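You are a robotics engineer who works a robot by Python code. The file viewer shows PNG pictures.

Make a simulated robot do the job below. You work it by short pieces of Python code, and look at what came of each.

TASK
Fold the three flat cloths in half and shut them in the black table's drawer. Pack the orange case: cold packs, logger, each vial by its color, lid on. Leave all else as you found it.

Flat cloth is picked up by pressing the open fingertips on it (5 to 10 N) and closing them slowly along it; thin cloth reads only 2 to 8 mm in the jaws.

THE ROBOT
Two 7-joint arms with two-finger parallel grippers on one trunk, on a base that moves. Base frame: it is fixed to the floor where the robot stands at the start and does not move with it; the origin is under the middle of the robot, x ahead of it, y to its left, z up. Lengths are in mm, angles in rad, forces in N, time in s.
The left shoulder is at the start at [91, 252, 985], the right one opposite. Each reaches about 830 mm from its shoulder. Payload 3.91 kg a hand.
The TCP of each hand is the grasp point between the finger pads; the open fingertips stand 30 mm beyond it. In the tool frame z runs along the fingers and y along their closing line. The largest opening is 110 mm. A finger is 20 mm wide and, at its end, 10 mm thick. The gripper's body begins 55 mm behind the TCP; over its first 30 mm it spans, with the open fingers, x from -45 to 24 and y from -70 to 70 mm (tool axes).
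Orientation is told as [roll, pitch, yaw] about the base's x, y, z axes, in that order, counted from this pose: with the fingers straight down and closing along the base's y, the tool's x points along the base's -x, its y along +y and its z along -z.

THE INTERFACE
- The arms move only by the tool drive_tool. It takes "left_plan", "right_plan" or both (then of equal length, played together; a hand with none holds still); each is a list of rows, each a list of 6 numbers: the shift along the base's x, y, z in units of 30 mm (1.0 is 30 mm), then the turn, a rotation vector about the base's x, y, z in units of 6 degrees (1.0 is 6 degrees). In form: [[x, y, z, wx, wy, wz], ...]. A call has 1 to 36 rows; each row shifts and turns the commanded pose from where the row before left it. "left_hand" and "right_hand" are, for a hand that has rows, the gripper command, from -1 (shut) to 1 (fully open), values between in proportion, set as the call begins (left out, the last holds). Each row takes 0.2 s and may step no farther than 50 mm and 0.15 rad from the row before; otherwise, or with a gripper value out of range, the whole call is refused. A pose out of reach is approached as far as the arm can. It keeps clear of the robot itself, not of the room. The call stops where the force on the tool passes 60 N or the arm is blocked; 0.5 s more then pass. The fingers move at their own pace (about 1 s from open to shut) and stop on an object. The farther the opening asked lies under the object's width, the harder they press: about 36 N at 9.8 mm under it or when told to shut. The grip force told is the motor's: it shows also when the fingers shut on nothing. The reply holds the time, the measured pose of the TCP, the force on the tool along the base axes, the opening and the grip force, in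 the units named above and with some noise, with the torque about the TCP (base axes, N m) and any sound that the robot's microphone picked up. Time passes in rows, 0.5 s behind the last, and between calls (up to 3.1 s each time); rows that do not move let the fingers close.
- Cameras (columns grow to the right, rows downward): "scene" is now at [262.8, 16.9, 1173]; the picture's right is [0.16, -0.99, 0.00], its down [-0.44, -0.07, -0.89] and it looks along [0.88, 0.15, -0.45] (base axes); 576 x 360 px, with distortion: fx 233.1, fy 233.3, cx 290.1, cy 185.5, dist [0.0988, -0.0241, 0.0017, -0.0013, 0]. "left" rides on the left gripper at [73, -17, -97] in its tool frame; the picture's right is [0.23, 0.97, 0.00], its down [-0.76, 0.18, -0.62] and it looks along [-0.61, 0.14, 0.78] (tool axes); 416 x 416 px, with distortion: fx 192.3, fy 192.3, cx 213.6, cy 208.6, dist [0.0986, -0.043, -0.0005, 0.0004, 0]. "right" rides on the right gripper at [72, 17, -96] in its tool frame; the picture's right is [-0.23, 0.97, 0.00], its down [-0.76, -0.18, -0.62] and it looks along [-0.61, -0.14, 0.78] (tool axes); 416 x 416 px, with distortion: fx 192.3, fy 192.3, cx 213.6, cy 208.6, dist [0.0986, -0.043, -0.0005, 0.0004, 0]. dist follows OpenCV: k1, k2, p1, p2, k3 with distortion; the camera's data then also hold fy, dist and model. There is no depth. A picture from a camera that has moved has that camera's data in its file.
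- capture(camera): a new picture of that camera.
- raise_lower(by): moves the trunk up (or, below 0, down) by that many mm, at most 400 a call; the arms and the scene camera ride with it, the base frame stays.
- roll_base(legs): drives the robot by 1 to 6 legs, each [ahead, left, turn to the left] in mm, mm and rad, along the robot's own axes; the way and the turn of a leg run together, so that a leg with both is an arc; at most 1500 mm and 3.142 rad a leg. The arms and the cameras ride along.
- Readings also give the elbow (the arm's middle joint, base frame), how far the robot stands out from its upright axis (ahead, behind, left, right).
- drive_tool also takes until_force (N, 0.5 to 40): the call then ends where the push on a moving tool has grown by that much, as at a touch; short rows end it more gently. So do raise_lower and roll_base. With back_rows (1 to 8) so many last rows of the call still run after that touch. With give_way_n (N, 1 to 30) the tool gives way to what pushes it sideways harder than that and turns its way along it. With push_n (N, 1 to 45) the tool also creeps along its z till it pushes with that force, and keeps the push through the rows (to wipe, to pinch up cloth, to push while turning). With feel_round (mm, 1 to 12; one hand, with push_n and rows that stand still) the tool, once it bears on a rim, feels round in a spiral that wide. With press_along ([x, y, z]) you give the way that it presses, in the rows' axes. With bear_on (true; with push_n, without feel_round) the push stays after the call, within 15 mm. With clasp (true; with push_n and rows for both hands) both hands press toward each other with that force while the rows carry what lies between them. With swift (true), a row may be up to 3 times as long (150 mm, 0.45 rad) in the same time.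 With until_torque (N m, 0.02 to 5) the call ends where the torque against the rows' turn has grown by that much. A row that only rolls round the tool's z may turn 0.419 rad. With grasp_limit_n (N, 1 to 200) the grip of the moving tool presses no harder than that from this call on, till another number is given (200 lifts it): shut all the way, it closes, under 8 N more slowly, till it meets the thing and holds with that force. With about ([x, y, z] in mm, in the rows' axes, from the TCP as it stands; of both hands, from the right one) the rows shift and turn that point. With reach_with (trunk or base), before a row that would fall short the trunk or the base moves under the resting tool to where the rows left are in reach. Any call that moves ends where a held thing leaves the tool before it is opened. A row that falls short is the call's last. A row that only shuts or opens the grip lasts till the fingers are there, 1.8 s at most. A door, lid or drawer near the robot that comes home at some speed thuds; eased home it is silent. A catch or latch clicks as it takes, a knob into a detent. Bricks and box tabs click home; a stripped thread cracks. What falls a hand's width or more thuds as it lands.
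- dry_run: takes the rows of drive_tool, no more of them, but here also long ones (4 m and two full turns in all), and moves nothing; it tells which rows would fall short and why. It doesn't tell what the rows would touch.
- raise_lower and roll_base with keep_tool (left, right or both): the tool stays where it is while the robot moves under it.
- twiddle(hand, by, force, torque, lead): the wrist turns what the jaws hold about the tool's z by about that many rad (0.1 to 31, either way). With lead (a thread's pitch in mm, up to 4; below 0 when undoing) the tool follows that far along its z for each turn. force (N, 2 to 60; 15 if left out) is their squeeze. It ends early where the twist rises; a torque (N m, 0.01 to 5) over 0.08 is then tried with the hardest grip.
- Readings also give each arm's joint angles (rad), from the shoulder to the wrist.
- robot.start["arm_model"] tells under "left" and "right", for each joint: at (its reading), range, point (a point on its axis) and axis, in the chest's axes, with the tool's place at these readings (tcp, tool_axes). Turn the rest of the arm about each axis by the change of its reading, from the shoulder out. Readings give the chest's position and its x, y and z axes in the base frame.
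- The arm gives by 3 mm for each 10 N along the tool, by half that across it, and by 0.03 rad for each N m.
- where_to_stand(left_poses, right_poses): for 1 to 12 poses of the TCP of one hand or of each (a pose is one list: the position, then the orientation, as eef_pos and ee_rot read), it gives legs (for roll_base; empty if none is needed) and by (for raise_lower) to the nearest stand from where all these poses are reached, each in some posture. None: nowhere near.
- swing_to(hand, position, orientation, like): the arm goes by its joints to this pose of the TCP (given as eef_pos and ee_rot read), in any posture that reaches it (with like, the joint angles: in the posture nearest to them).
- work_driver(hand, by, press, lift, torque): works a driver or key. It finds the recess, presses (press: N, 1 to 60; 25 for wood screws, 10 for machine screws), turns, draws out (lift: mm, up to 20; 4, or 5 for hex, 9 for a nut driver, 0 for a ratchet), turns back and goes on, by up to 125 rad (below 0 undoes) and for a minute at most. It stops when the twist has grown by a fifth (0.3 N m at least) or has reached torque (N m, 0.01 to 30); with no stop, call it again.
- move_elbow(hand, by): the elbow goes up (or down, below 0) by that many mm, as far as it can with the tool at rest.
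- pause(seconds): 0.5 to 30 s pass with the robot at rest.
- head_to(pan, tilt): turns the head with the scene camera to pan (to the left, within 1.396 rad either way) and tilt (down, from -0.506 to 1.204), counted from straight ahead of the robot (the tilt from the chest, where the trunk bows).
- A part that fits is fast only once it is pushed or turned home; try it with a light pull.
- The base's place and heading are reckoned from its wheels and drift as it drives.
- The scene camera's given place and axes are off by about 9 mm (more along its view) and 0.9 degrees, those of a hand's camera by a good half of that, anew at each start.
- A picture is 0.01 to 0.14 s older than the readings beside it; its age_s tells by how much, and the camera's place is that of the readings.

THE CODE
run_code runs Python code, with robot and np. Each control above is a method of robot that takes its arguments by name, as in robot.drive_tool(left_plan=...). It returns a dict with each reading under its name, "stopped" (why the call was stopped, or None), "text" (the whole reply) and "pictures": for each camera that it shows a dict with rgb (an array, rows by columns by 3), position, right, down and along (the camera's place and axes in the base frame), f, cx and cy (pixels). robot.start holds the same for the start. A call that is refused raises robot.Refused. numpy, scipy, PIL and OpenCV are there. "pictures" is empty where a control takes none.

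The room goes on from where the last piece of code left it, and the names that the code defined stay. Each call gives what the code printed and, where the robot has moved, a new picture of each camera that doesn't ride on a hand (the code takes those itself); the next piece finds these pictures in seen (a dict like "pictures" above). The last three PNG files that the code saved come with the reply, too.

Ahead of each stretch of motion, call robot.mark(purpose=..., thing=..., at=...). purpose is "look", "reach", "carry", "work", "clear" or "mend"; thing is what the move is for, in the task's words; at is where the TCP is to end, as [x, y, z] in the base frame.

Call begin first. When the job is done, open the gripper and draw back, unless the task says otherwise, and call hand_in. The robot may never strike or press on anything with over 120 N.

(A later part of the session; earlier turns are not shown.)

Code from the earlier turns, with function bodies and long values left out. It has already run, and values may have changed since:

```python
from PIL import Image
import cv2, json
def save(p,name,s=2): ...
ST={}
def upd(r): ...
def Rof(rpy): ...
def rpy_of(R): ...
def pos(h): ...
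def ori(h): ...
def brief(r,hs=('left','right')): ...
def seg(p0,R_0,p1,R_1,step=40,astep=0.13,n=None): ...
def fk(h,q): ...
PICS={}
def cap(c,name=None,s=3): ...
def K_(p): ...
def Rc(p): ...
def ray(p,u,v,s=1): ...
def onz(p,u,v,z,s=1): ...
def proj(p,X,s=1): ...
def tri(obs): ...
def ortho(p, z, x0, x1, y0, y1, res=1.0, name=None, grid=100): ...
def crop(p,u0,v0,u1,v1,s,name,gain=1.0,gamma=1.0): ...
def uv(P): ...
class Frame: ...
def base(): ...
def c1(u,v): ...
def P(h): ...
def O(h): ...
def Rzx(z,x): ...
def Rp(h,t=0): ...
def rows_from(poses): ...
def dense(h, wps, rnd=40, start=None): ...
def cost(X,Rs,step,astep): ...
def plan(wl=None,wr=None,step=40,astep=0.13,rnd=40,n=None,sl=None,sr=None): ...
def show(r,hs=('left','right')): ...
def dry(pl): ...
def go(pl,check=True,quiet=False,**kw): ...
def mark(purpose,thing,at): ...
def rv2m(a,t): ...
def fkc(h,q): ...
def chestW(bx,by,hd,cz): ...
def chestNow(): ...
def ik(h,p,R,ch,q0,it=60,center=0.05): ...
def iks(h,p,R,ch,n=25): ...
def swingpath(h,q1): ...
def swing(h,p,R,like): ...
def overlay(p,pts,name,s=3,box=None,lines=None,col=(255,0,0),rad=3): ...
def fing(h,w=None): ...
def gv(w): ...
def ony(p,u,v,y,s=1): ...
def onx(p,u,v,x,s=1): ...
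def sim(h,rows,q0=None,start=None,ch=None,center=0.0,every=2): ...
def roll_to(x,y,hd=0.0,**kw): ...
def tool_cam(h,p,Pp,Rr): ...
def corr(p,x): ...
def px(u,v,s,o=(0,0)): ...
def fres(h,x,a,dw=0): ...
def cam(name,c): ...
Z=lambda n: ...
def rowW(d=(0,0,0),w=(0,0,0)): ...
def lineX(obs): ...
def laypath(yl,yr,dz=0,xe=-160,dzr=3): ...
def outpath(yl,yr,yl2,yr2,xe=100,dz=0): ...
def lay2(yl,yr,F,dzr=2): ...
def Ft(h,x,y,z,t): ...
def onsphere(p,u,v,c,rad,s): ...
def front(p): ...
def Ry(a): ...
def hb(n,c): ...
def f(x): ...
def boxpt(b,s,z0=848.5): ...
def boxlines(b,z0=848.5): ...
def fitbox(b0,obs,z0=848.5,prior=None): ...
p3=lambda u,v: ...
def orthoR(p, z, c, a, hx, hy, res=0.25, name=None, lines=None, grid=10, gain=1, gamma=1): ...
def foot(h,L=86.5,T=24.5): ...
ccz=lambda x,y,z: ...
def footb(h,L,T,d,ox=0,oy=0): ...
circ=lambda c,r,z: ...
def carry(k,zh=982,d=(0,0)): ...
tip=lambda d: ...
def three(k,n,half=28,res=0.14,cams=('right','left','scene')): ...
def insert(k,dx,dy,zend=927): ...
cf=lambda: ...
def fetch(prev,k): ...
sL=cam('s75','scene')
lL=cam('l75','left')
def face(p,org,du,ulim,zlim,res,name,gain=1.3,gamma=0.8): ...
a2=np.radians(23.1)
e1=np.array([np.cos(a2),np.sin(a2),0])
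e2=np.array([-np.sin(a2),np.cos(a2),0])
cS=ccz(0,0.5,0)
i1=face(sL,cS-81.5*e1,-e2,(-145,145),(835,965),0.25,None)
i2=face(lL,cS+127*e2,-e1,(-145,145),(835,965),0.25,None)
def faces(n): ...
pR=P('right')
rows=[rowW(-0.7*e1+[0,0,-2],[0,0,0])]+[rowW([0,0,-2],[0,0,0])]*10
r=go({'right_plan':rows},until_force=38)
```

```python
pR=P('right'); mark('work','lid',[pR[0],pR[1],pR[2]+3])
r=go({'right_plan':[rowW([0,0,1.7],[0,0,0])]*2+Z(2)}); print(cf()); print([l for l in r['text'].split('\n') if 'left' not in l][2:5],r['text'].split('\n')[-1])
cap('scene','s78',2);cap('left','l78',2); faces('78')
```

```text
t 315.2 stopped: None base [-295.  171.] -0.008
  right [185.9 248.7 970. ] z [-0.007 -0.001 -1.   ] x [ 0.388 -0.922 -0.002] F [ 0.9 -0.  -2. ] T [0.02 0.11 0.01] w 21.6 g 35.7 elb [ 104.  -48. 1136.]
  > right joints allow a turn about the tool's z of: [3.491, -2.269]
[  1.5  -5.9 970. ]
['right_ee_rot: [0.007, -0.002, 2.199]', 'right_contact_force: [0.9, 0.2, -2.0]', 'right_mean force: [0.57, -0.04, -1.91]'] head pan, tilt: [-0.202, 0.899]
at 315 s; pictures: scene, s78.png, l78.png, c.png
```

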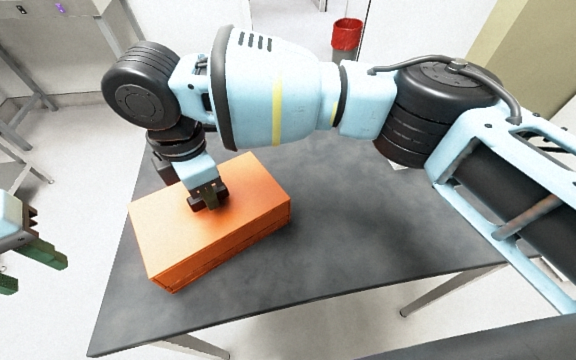

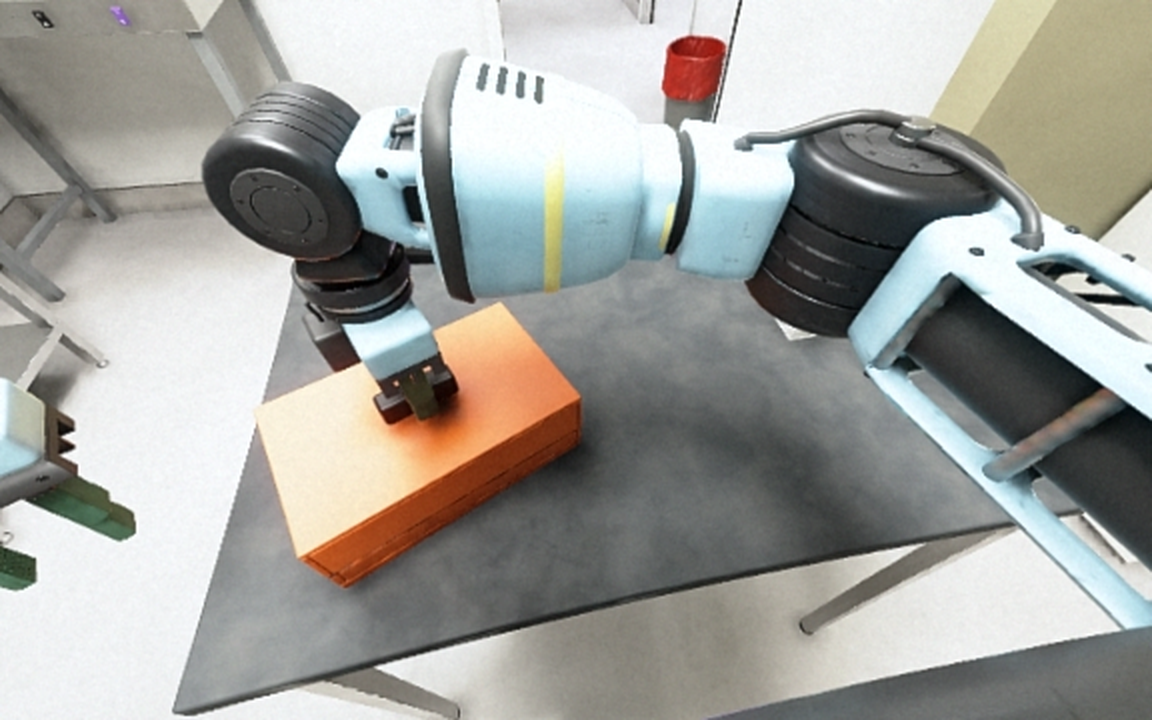

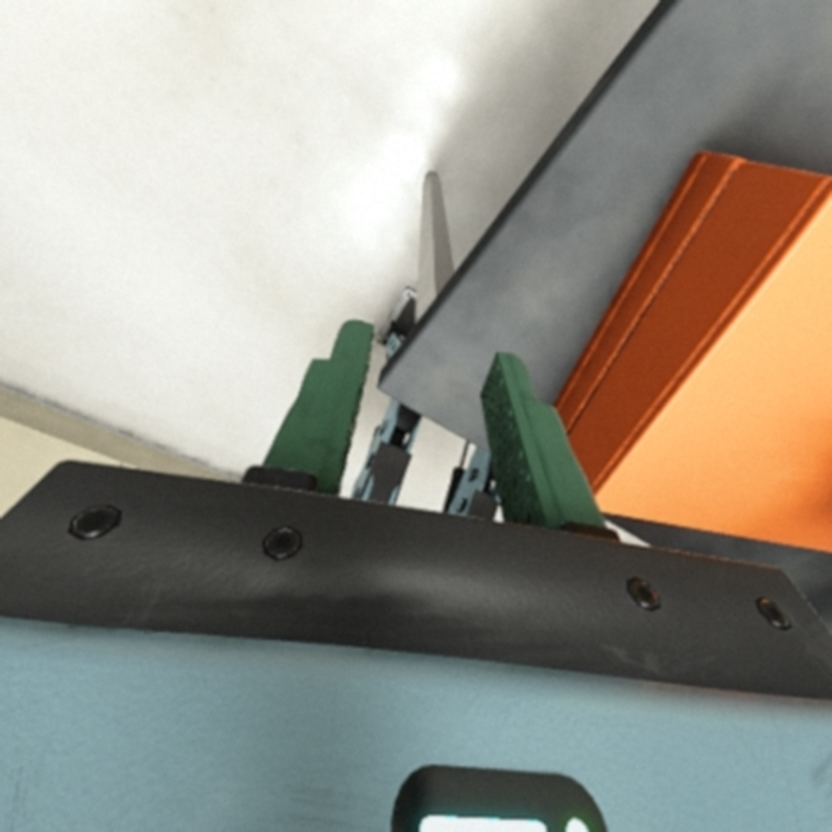

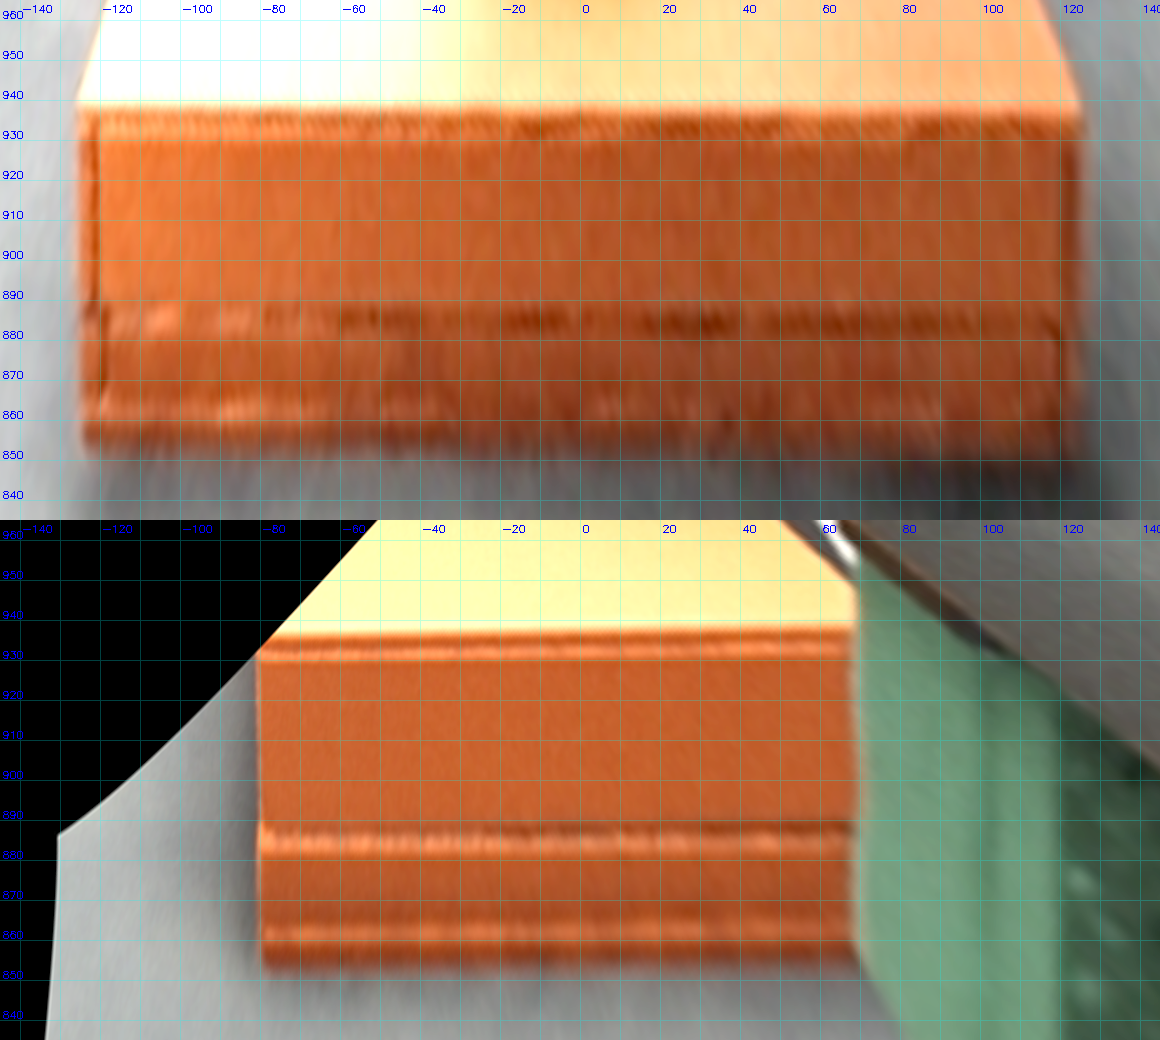

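```python
pR=P('right'); mark('work','lid',[pR[0],pR[1],967])
r=go({'right_plan':[rowW(0.2*e1+[0,0,-3],[0,0,0])]+Z(8)},push_n=45); print(cf()); print([l for l in r['text'].split('\n') if 'left' not in l])
cap('scene','s79',2);cap('left','l79',2); faces('79')
```

```text
t 317.2 stopped: None base [-295.  171.] -0.008
  right [186.1 249.4 966.8] z [ 0.007  0.006 -1.   ] x [ 0.385 -0.923 -0.003] F [ 1.  -2.5 42.4] T [-0.07  0.04 -0.04] w 21.6 g 36.1 elb [ 104.  -47. 1133.]
  > right joints allow a turn about the tool's z of: [3.491, -2.269]
[  1.9  -5.3 966.8]
['time_s: 317.2', 'right_eef_pos: [524.0, 349.9, 966.8]', 'right_ee_rot: [-0.009, -0.003, 2.196]', 'right_contact_force: [1.5, -2.2, 42.4]', 'right_mean force: [1.31, -1.66, 37.19]', 'right_torque: [-0.08, 0.02, -0.04]', 'right_width: 21.6', 'right_gripper_force: 36.1', 'right_joint angles: [2.009, -0.021, -1.487, 1.382, 1.527, -1.642, -0.572]', 'right_elbow: [511.9, 42.2, 1133.0]', "right joints allow a turn about the tool's z of: [3.491, -2.269]", 'robot x, y, heading: [73.2, 164.3, 0.222]', 'stands out: [530.0, 290.0, 620.0, 310.0]', 'chest position: [121.1, 172.9, 1148.1]', 'chest axes: [[0.8732, 0.1982, -0.4453], [-0.2211, 0.9753, 0.0006], [0.4344, 0.0979, 0.8954]]', 'head pan, tilt: [-0.202, 0.899]']
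at 317 s; pictures: scene, s79.png, l79.png, c.png
```

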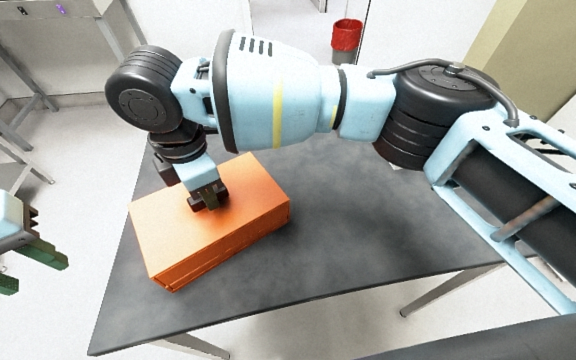

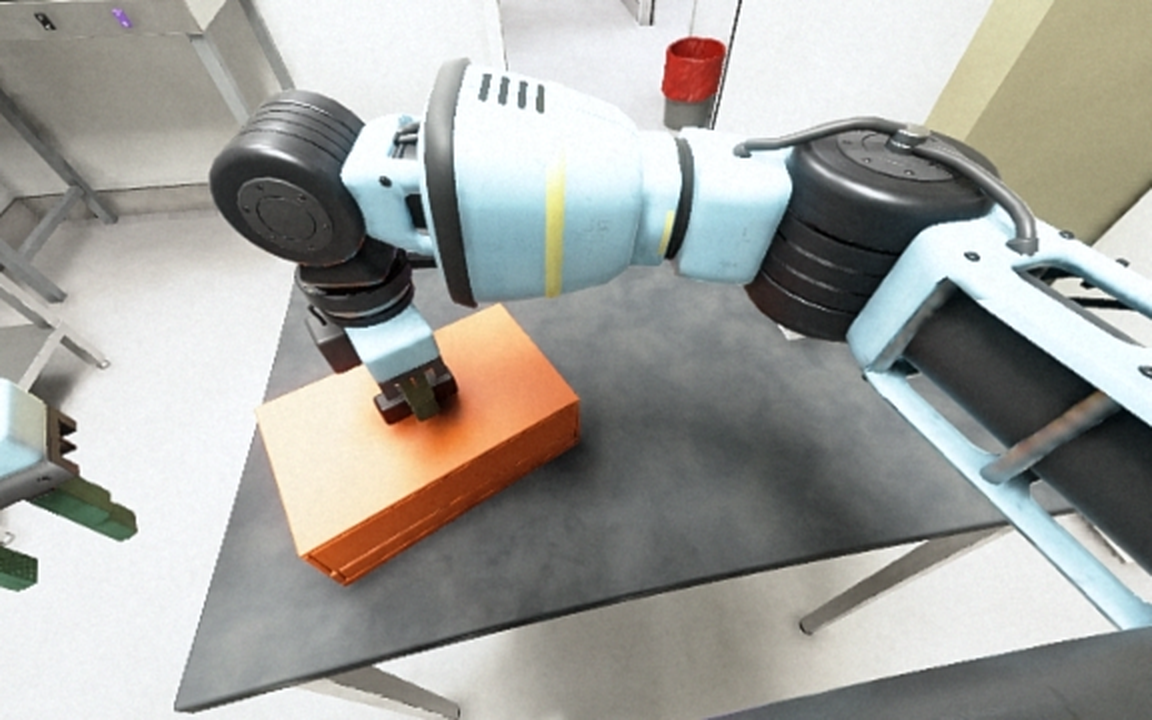

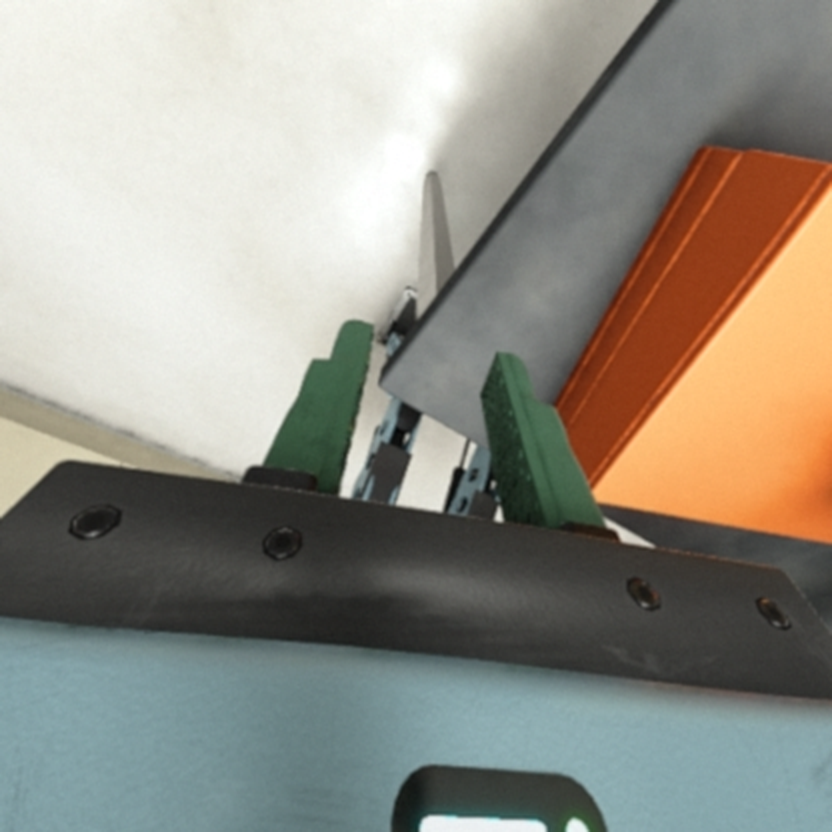

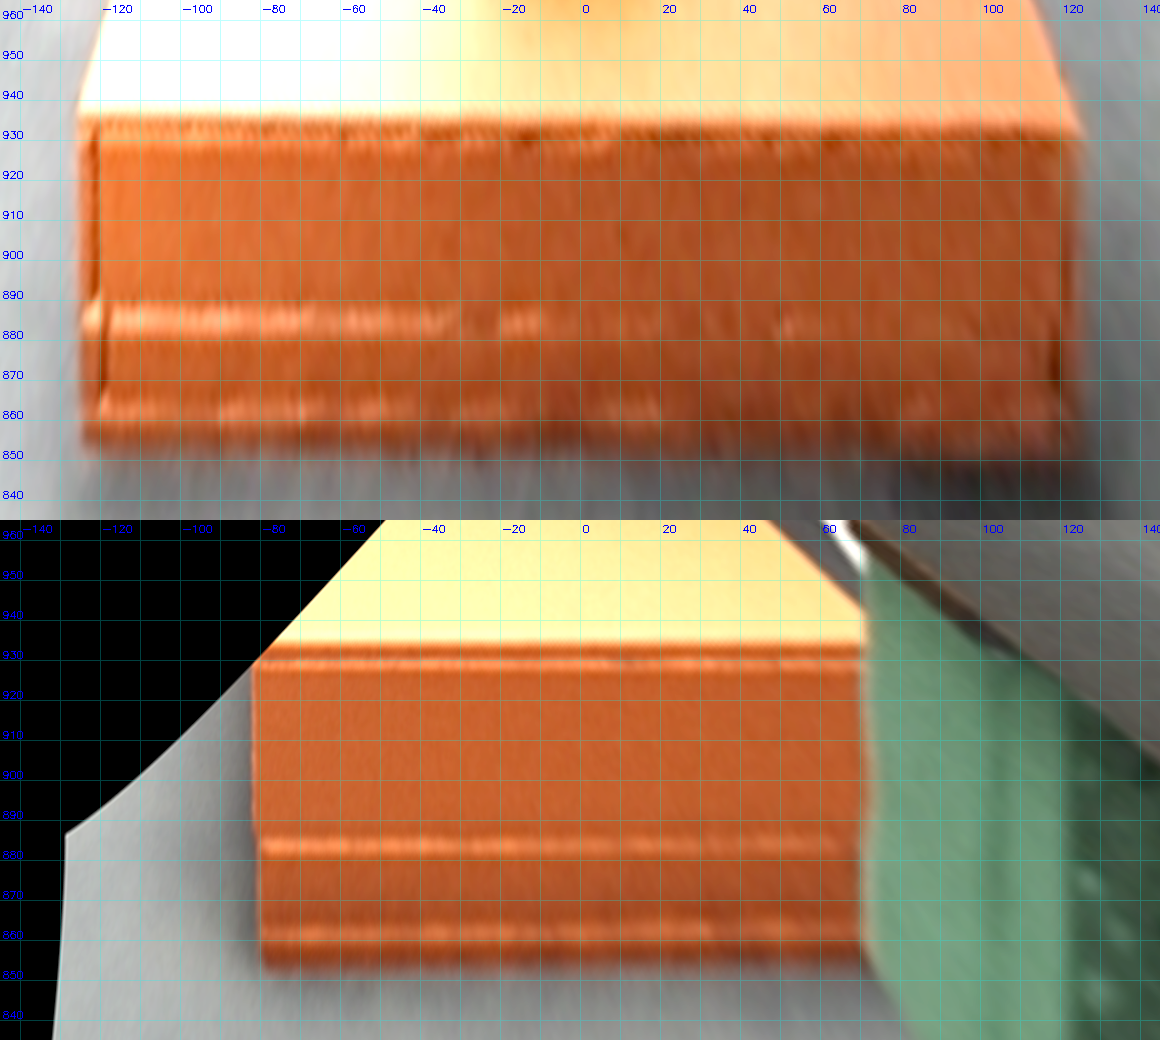

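```python
r=robot.capture(camera='right'); print({k:v for k,v in r.items() if k.startswith('right_') and ('force' in k or 'pos' in k)}); print(r['text'][:600])
```

```text
{}
taken
at 317 s; pictures: none, as the robot has not moved
```

```python
r=upd(robot.pause(seconds=0.5)); show(r,['right']); f=ST['right_contact_force']; print(f)
if abs(f[2])<8:
    pR=P('right'); tR=np.array([120,60,1060.])
    mark('clear','lid',tR)
    go({'right_plan':Z(1)},check=False,right_hand=gv(50),quiet=True)
    go(plan(None,[([pR[0],pR[1],1050],None),(tR,Ry(-75))],rnd=35,step=40),right_hand=1)
    cap('scene','s80',2);cap('left','l80',2); faces('80')
```

```text
t 317.8 stopped: None base [-295.  171.] -0.008
  right [186.1 249.4 966.8] z [ 0.007  0.006 -1.   ] x [ 0.385 -0.923 -0.003] F [ 0.8 -2.3 41.9] T [-0.09  0.03 -0.04] w 21.6 g 36.1 elb [ 104.  -47. 1133.]
[1.3, -2.1, 41.9]
at 318 s; pictures: scene
```

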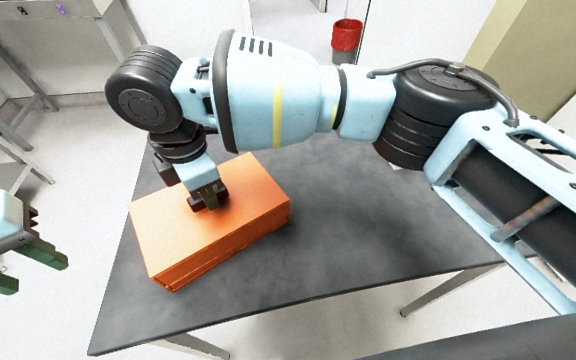

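```python
pR=P('right'); tR=np.array([120,60,1060.])
mark('clear','lid',tR)
r=go({'right_plan':[rowW([0,0,5.5],[0,0,0])]*2},check=False); f=ST['right_contact_force']; print(f,cf())
```

```text
t 318.3 stopped: None base [-295.  171.] -0.008
  right [186.2 249.5 966.8] z [ 0.007  0.006 -1.   ] x [ 0.385 -0.923 -0.003] F [ 1.7 -1.  18.4] T [ 0.17 -0.17  0.07] w 21.6 g 36.5 elb [ 104.  -49. 1132.]
  > right joints allow a turn about the tool's z of: [3.491, -2.269]
[1.9, -0.6, 18.4] [  2.1  -5.2 966.8]
at 318 s; pictures: scene
```

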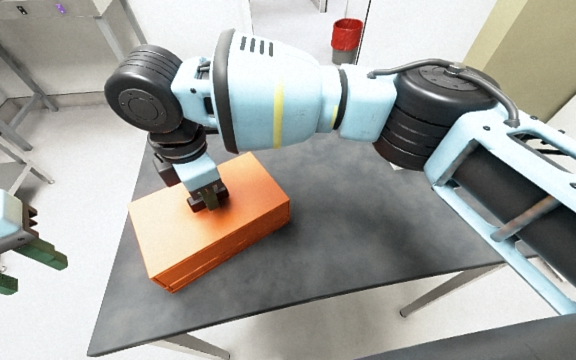

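```python
r=go({'right_plan':[rowW([0,0,7],[0,0,0])]+Z(1)},check=False,right_hand=gv(60)); print(cf())
assert ST['right_width']>35
pR=P('right')
go(plan(None,[([pR[0],pR[1],1055],None),(tR,Ry(-75))],rnd=35,step=40),right_hand=1)
cap('scene','s80',2);cap('left','l80',2); faces('80')
```

```text
t 319.0 stopped: None base [-295.  171.] -0.008
  right [182.9 248.4 967. ] z [-0.001  0.003 -1.   ] x [ 0.394 -0.919 -0.003] F [-5.9 -4.4  7.8] T [ 0.15 -0.01  0.02] w 58.8 g 0.0 elb [ 104.  -49. 1132.]
  > right joints allow a turn about the tool's z of: [3.665, -2.269]
[ -1.4  -5.  967. ]
t 320.9 stopped: None base [-295.  172.] -0.008
  right [ 123.1   61.  1056.9] z [-0.004 -0.008 -1.   ] x [ 0.255 -0.967  0.007] F [ 0.7 -0.3  0.1] T [0.04 0.08 0.  ] w 109.6 g 0.2 elb [  67. -234. 1181.]
  > right joints allow a turn about the tool's z of: [3.665, -2.618]
at 321 s; pictures: scene, s80.png, l80.png, c.png
```

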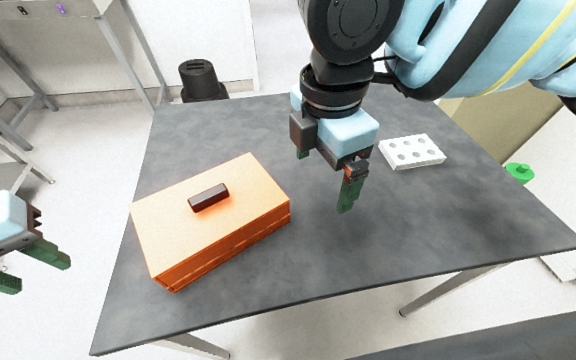

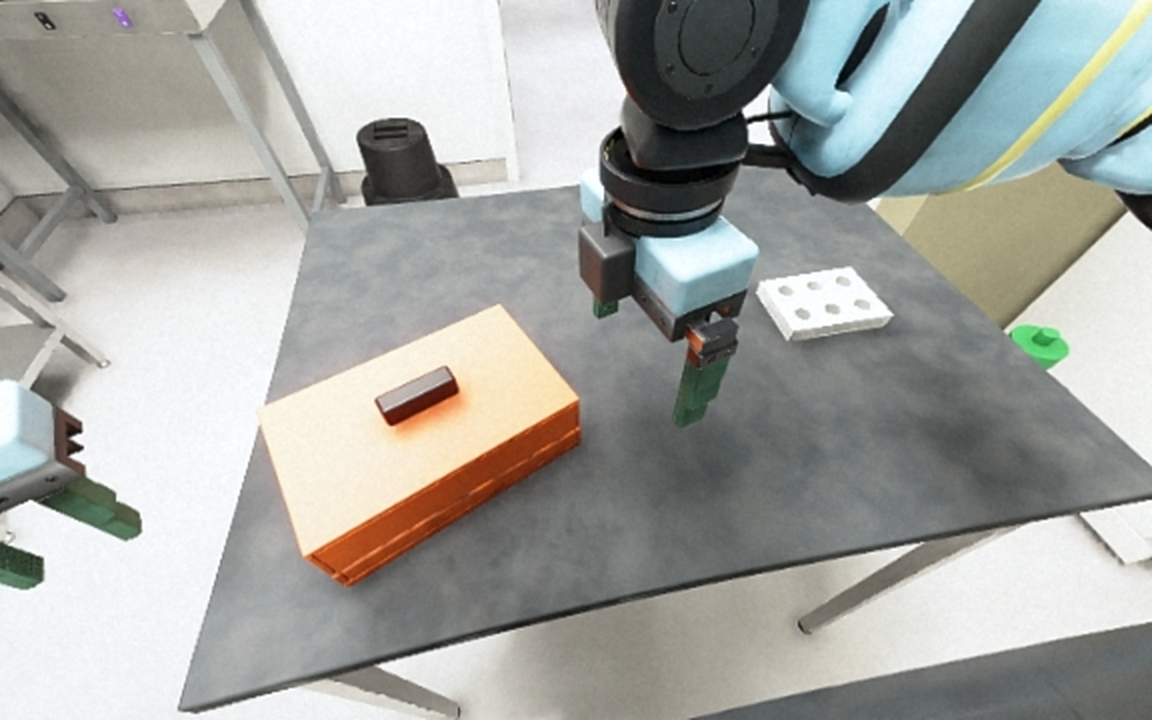

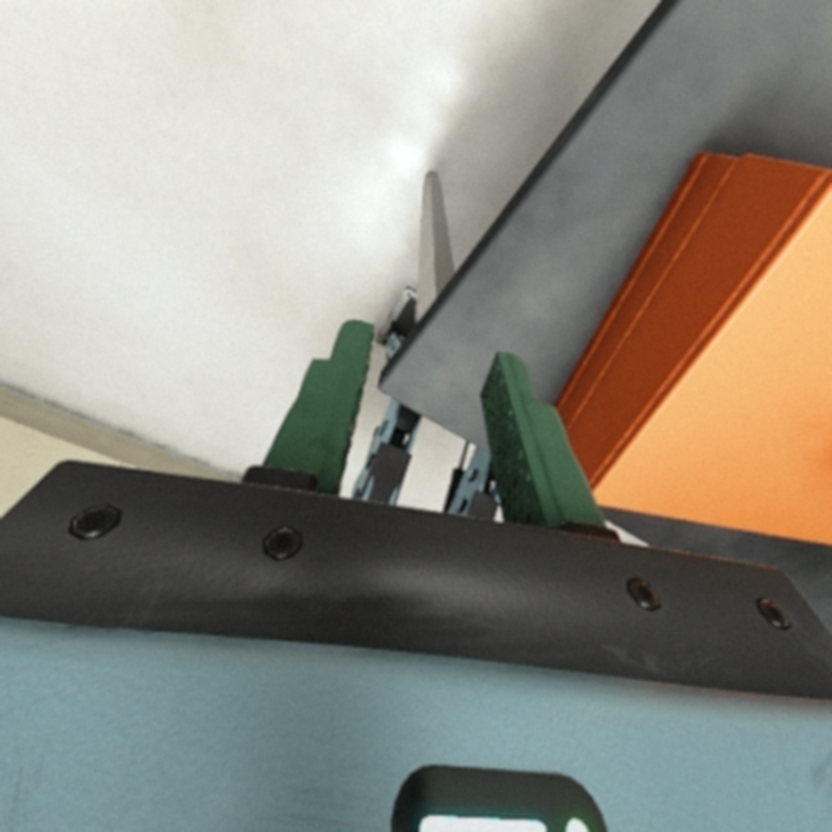

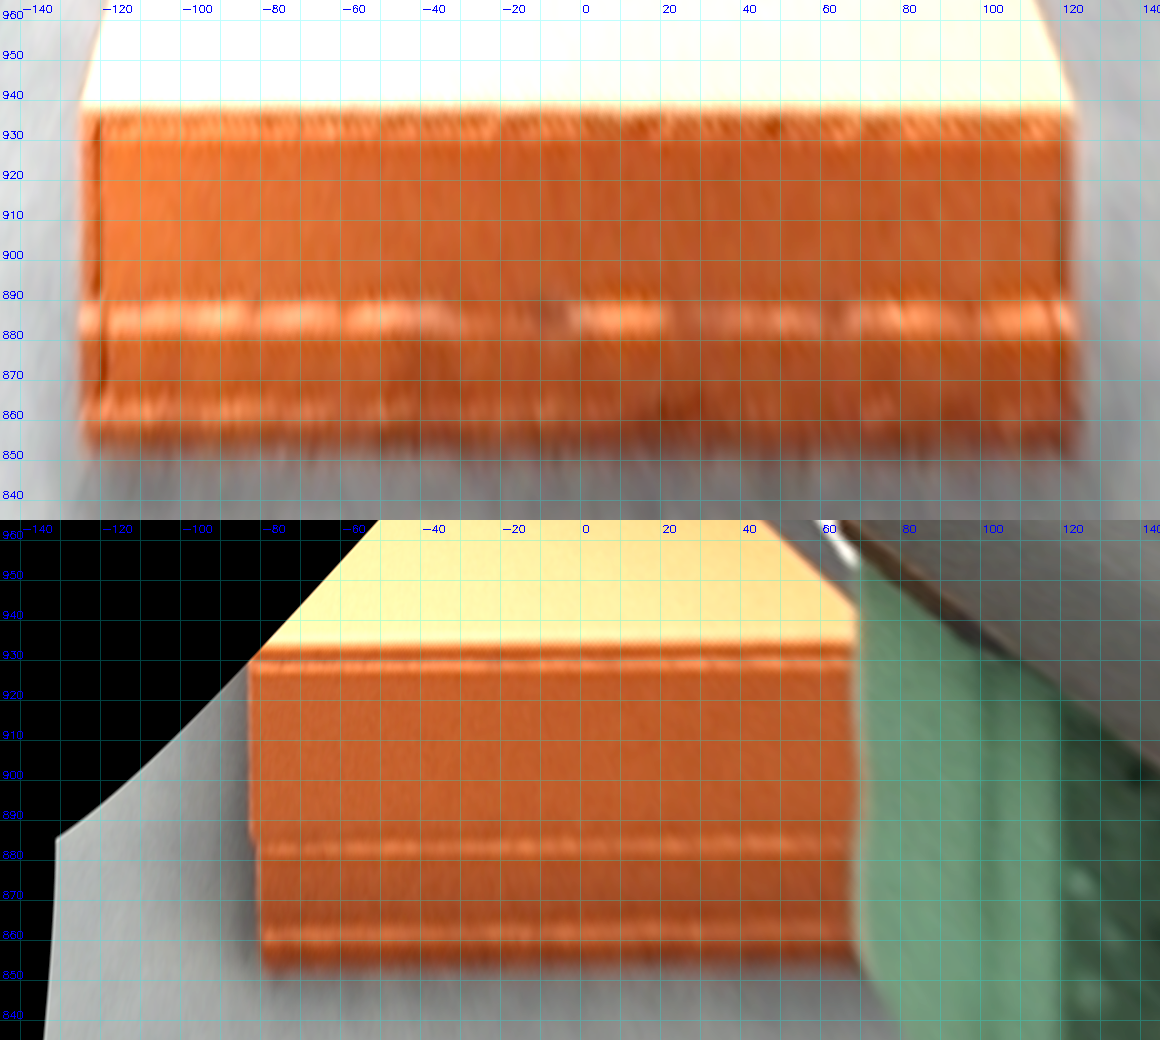

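```python
ims=[]
for i in range(6): ims.append(cap('scene')['rgb'].astype(float))
cap('scene','s81',2); PICS['s81']=dict(PICS['s81']); PICS['s81']['rgb']=np.mean(ims,0).round().astype(np.uint8)
sF=cam('s81','scene'); crop(sF,120,145,300,300,7,'a')
cap('right','r81',2)
```

```text
at 321 s; pictures: s81.png, a.png, r81.png
```

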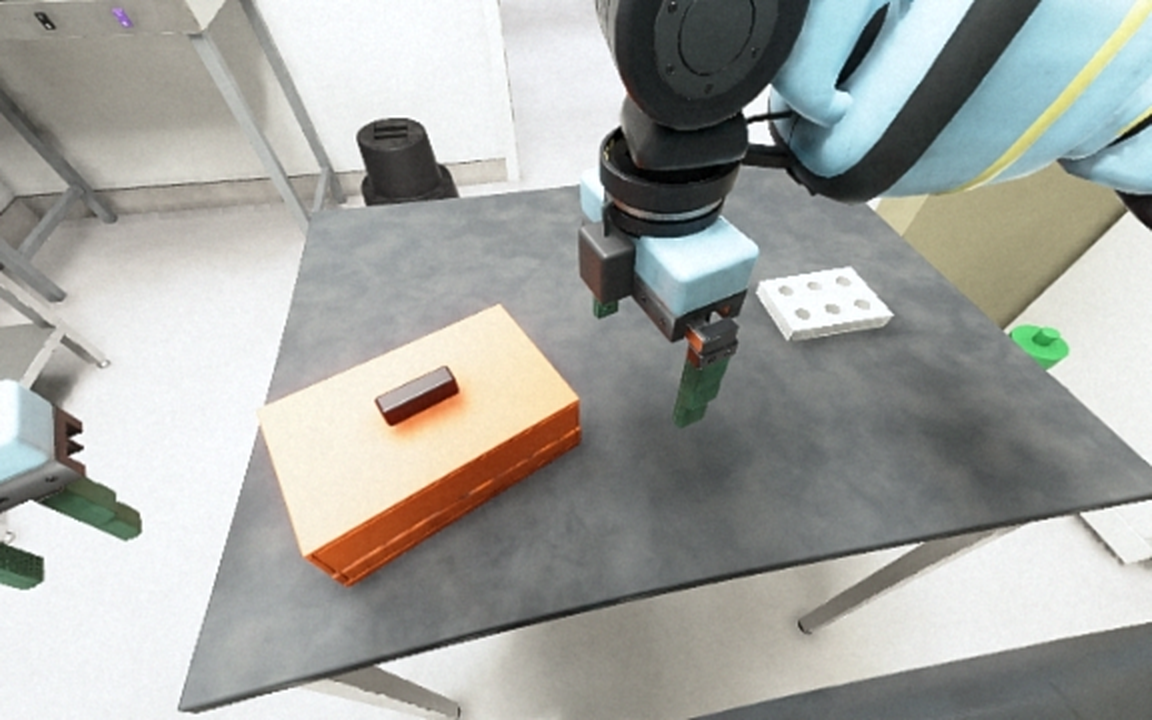

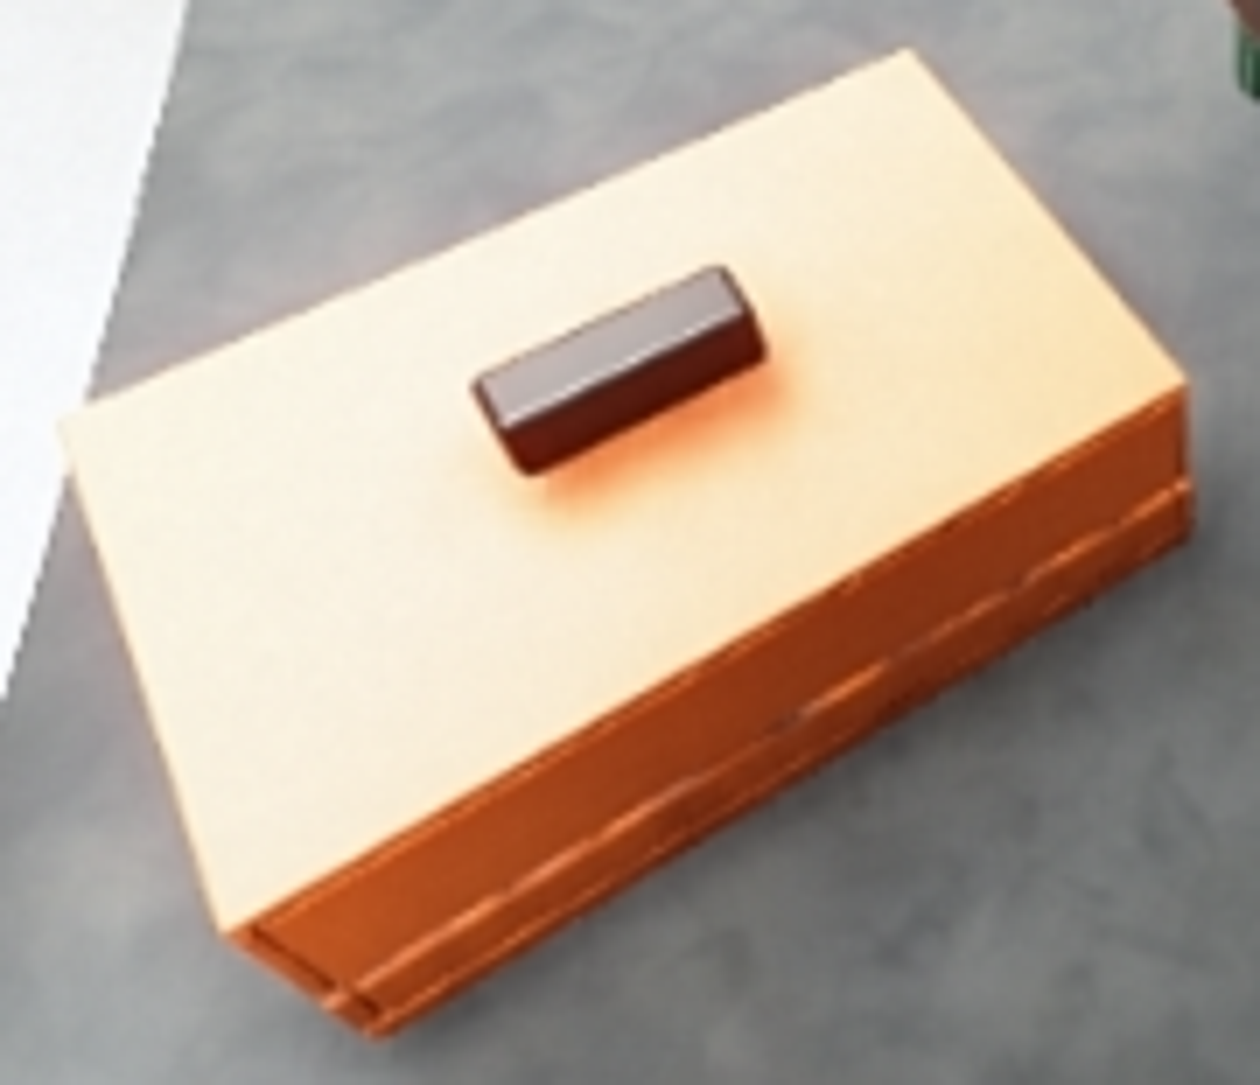

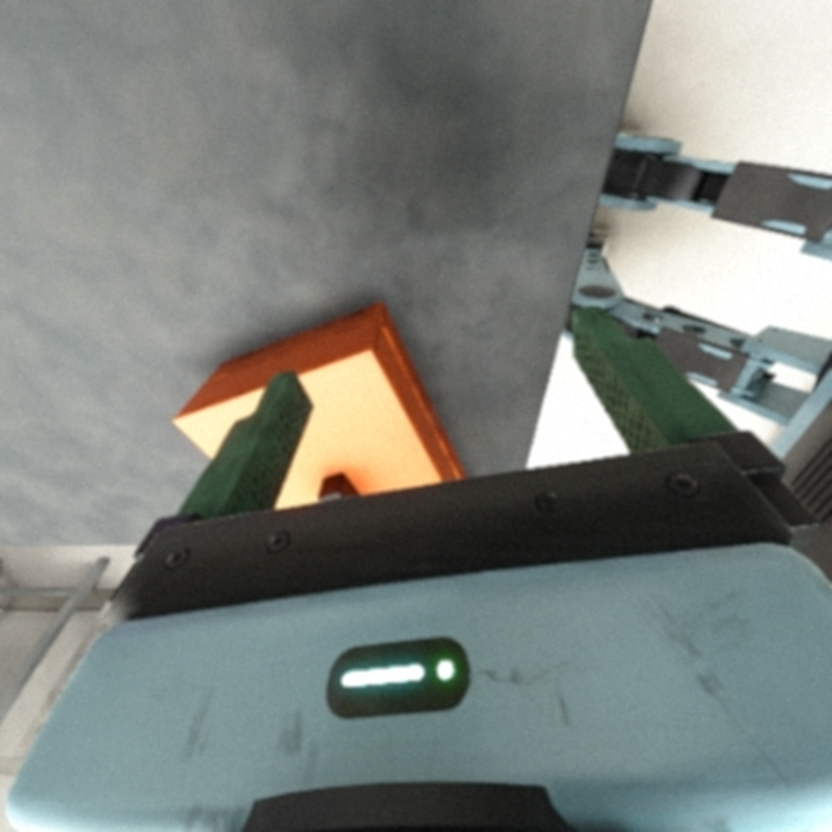

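Request:
hand_in()

```text
Handed in.
```

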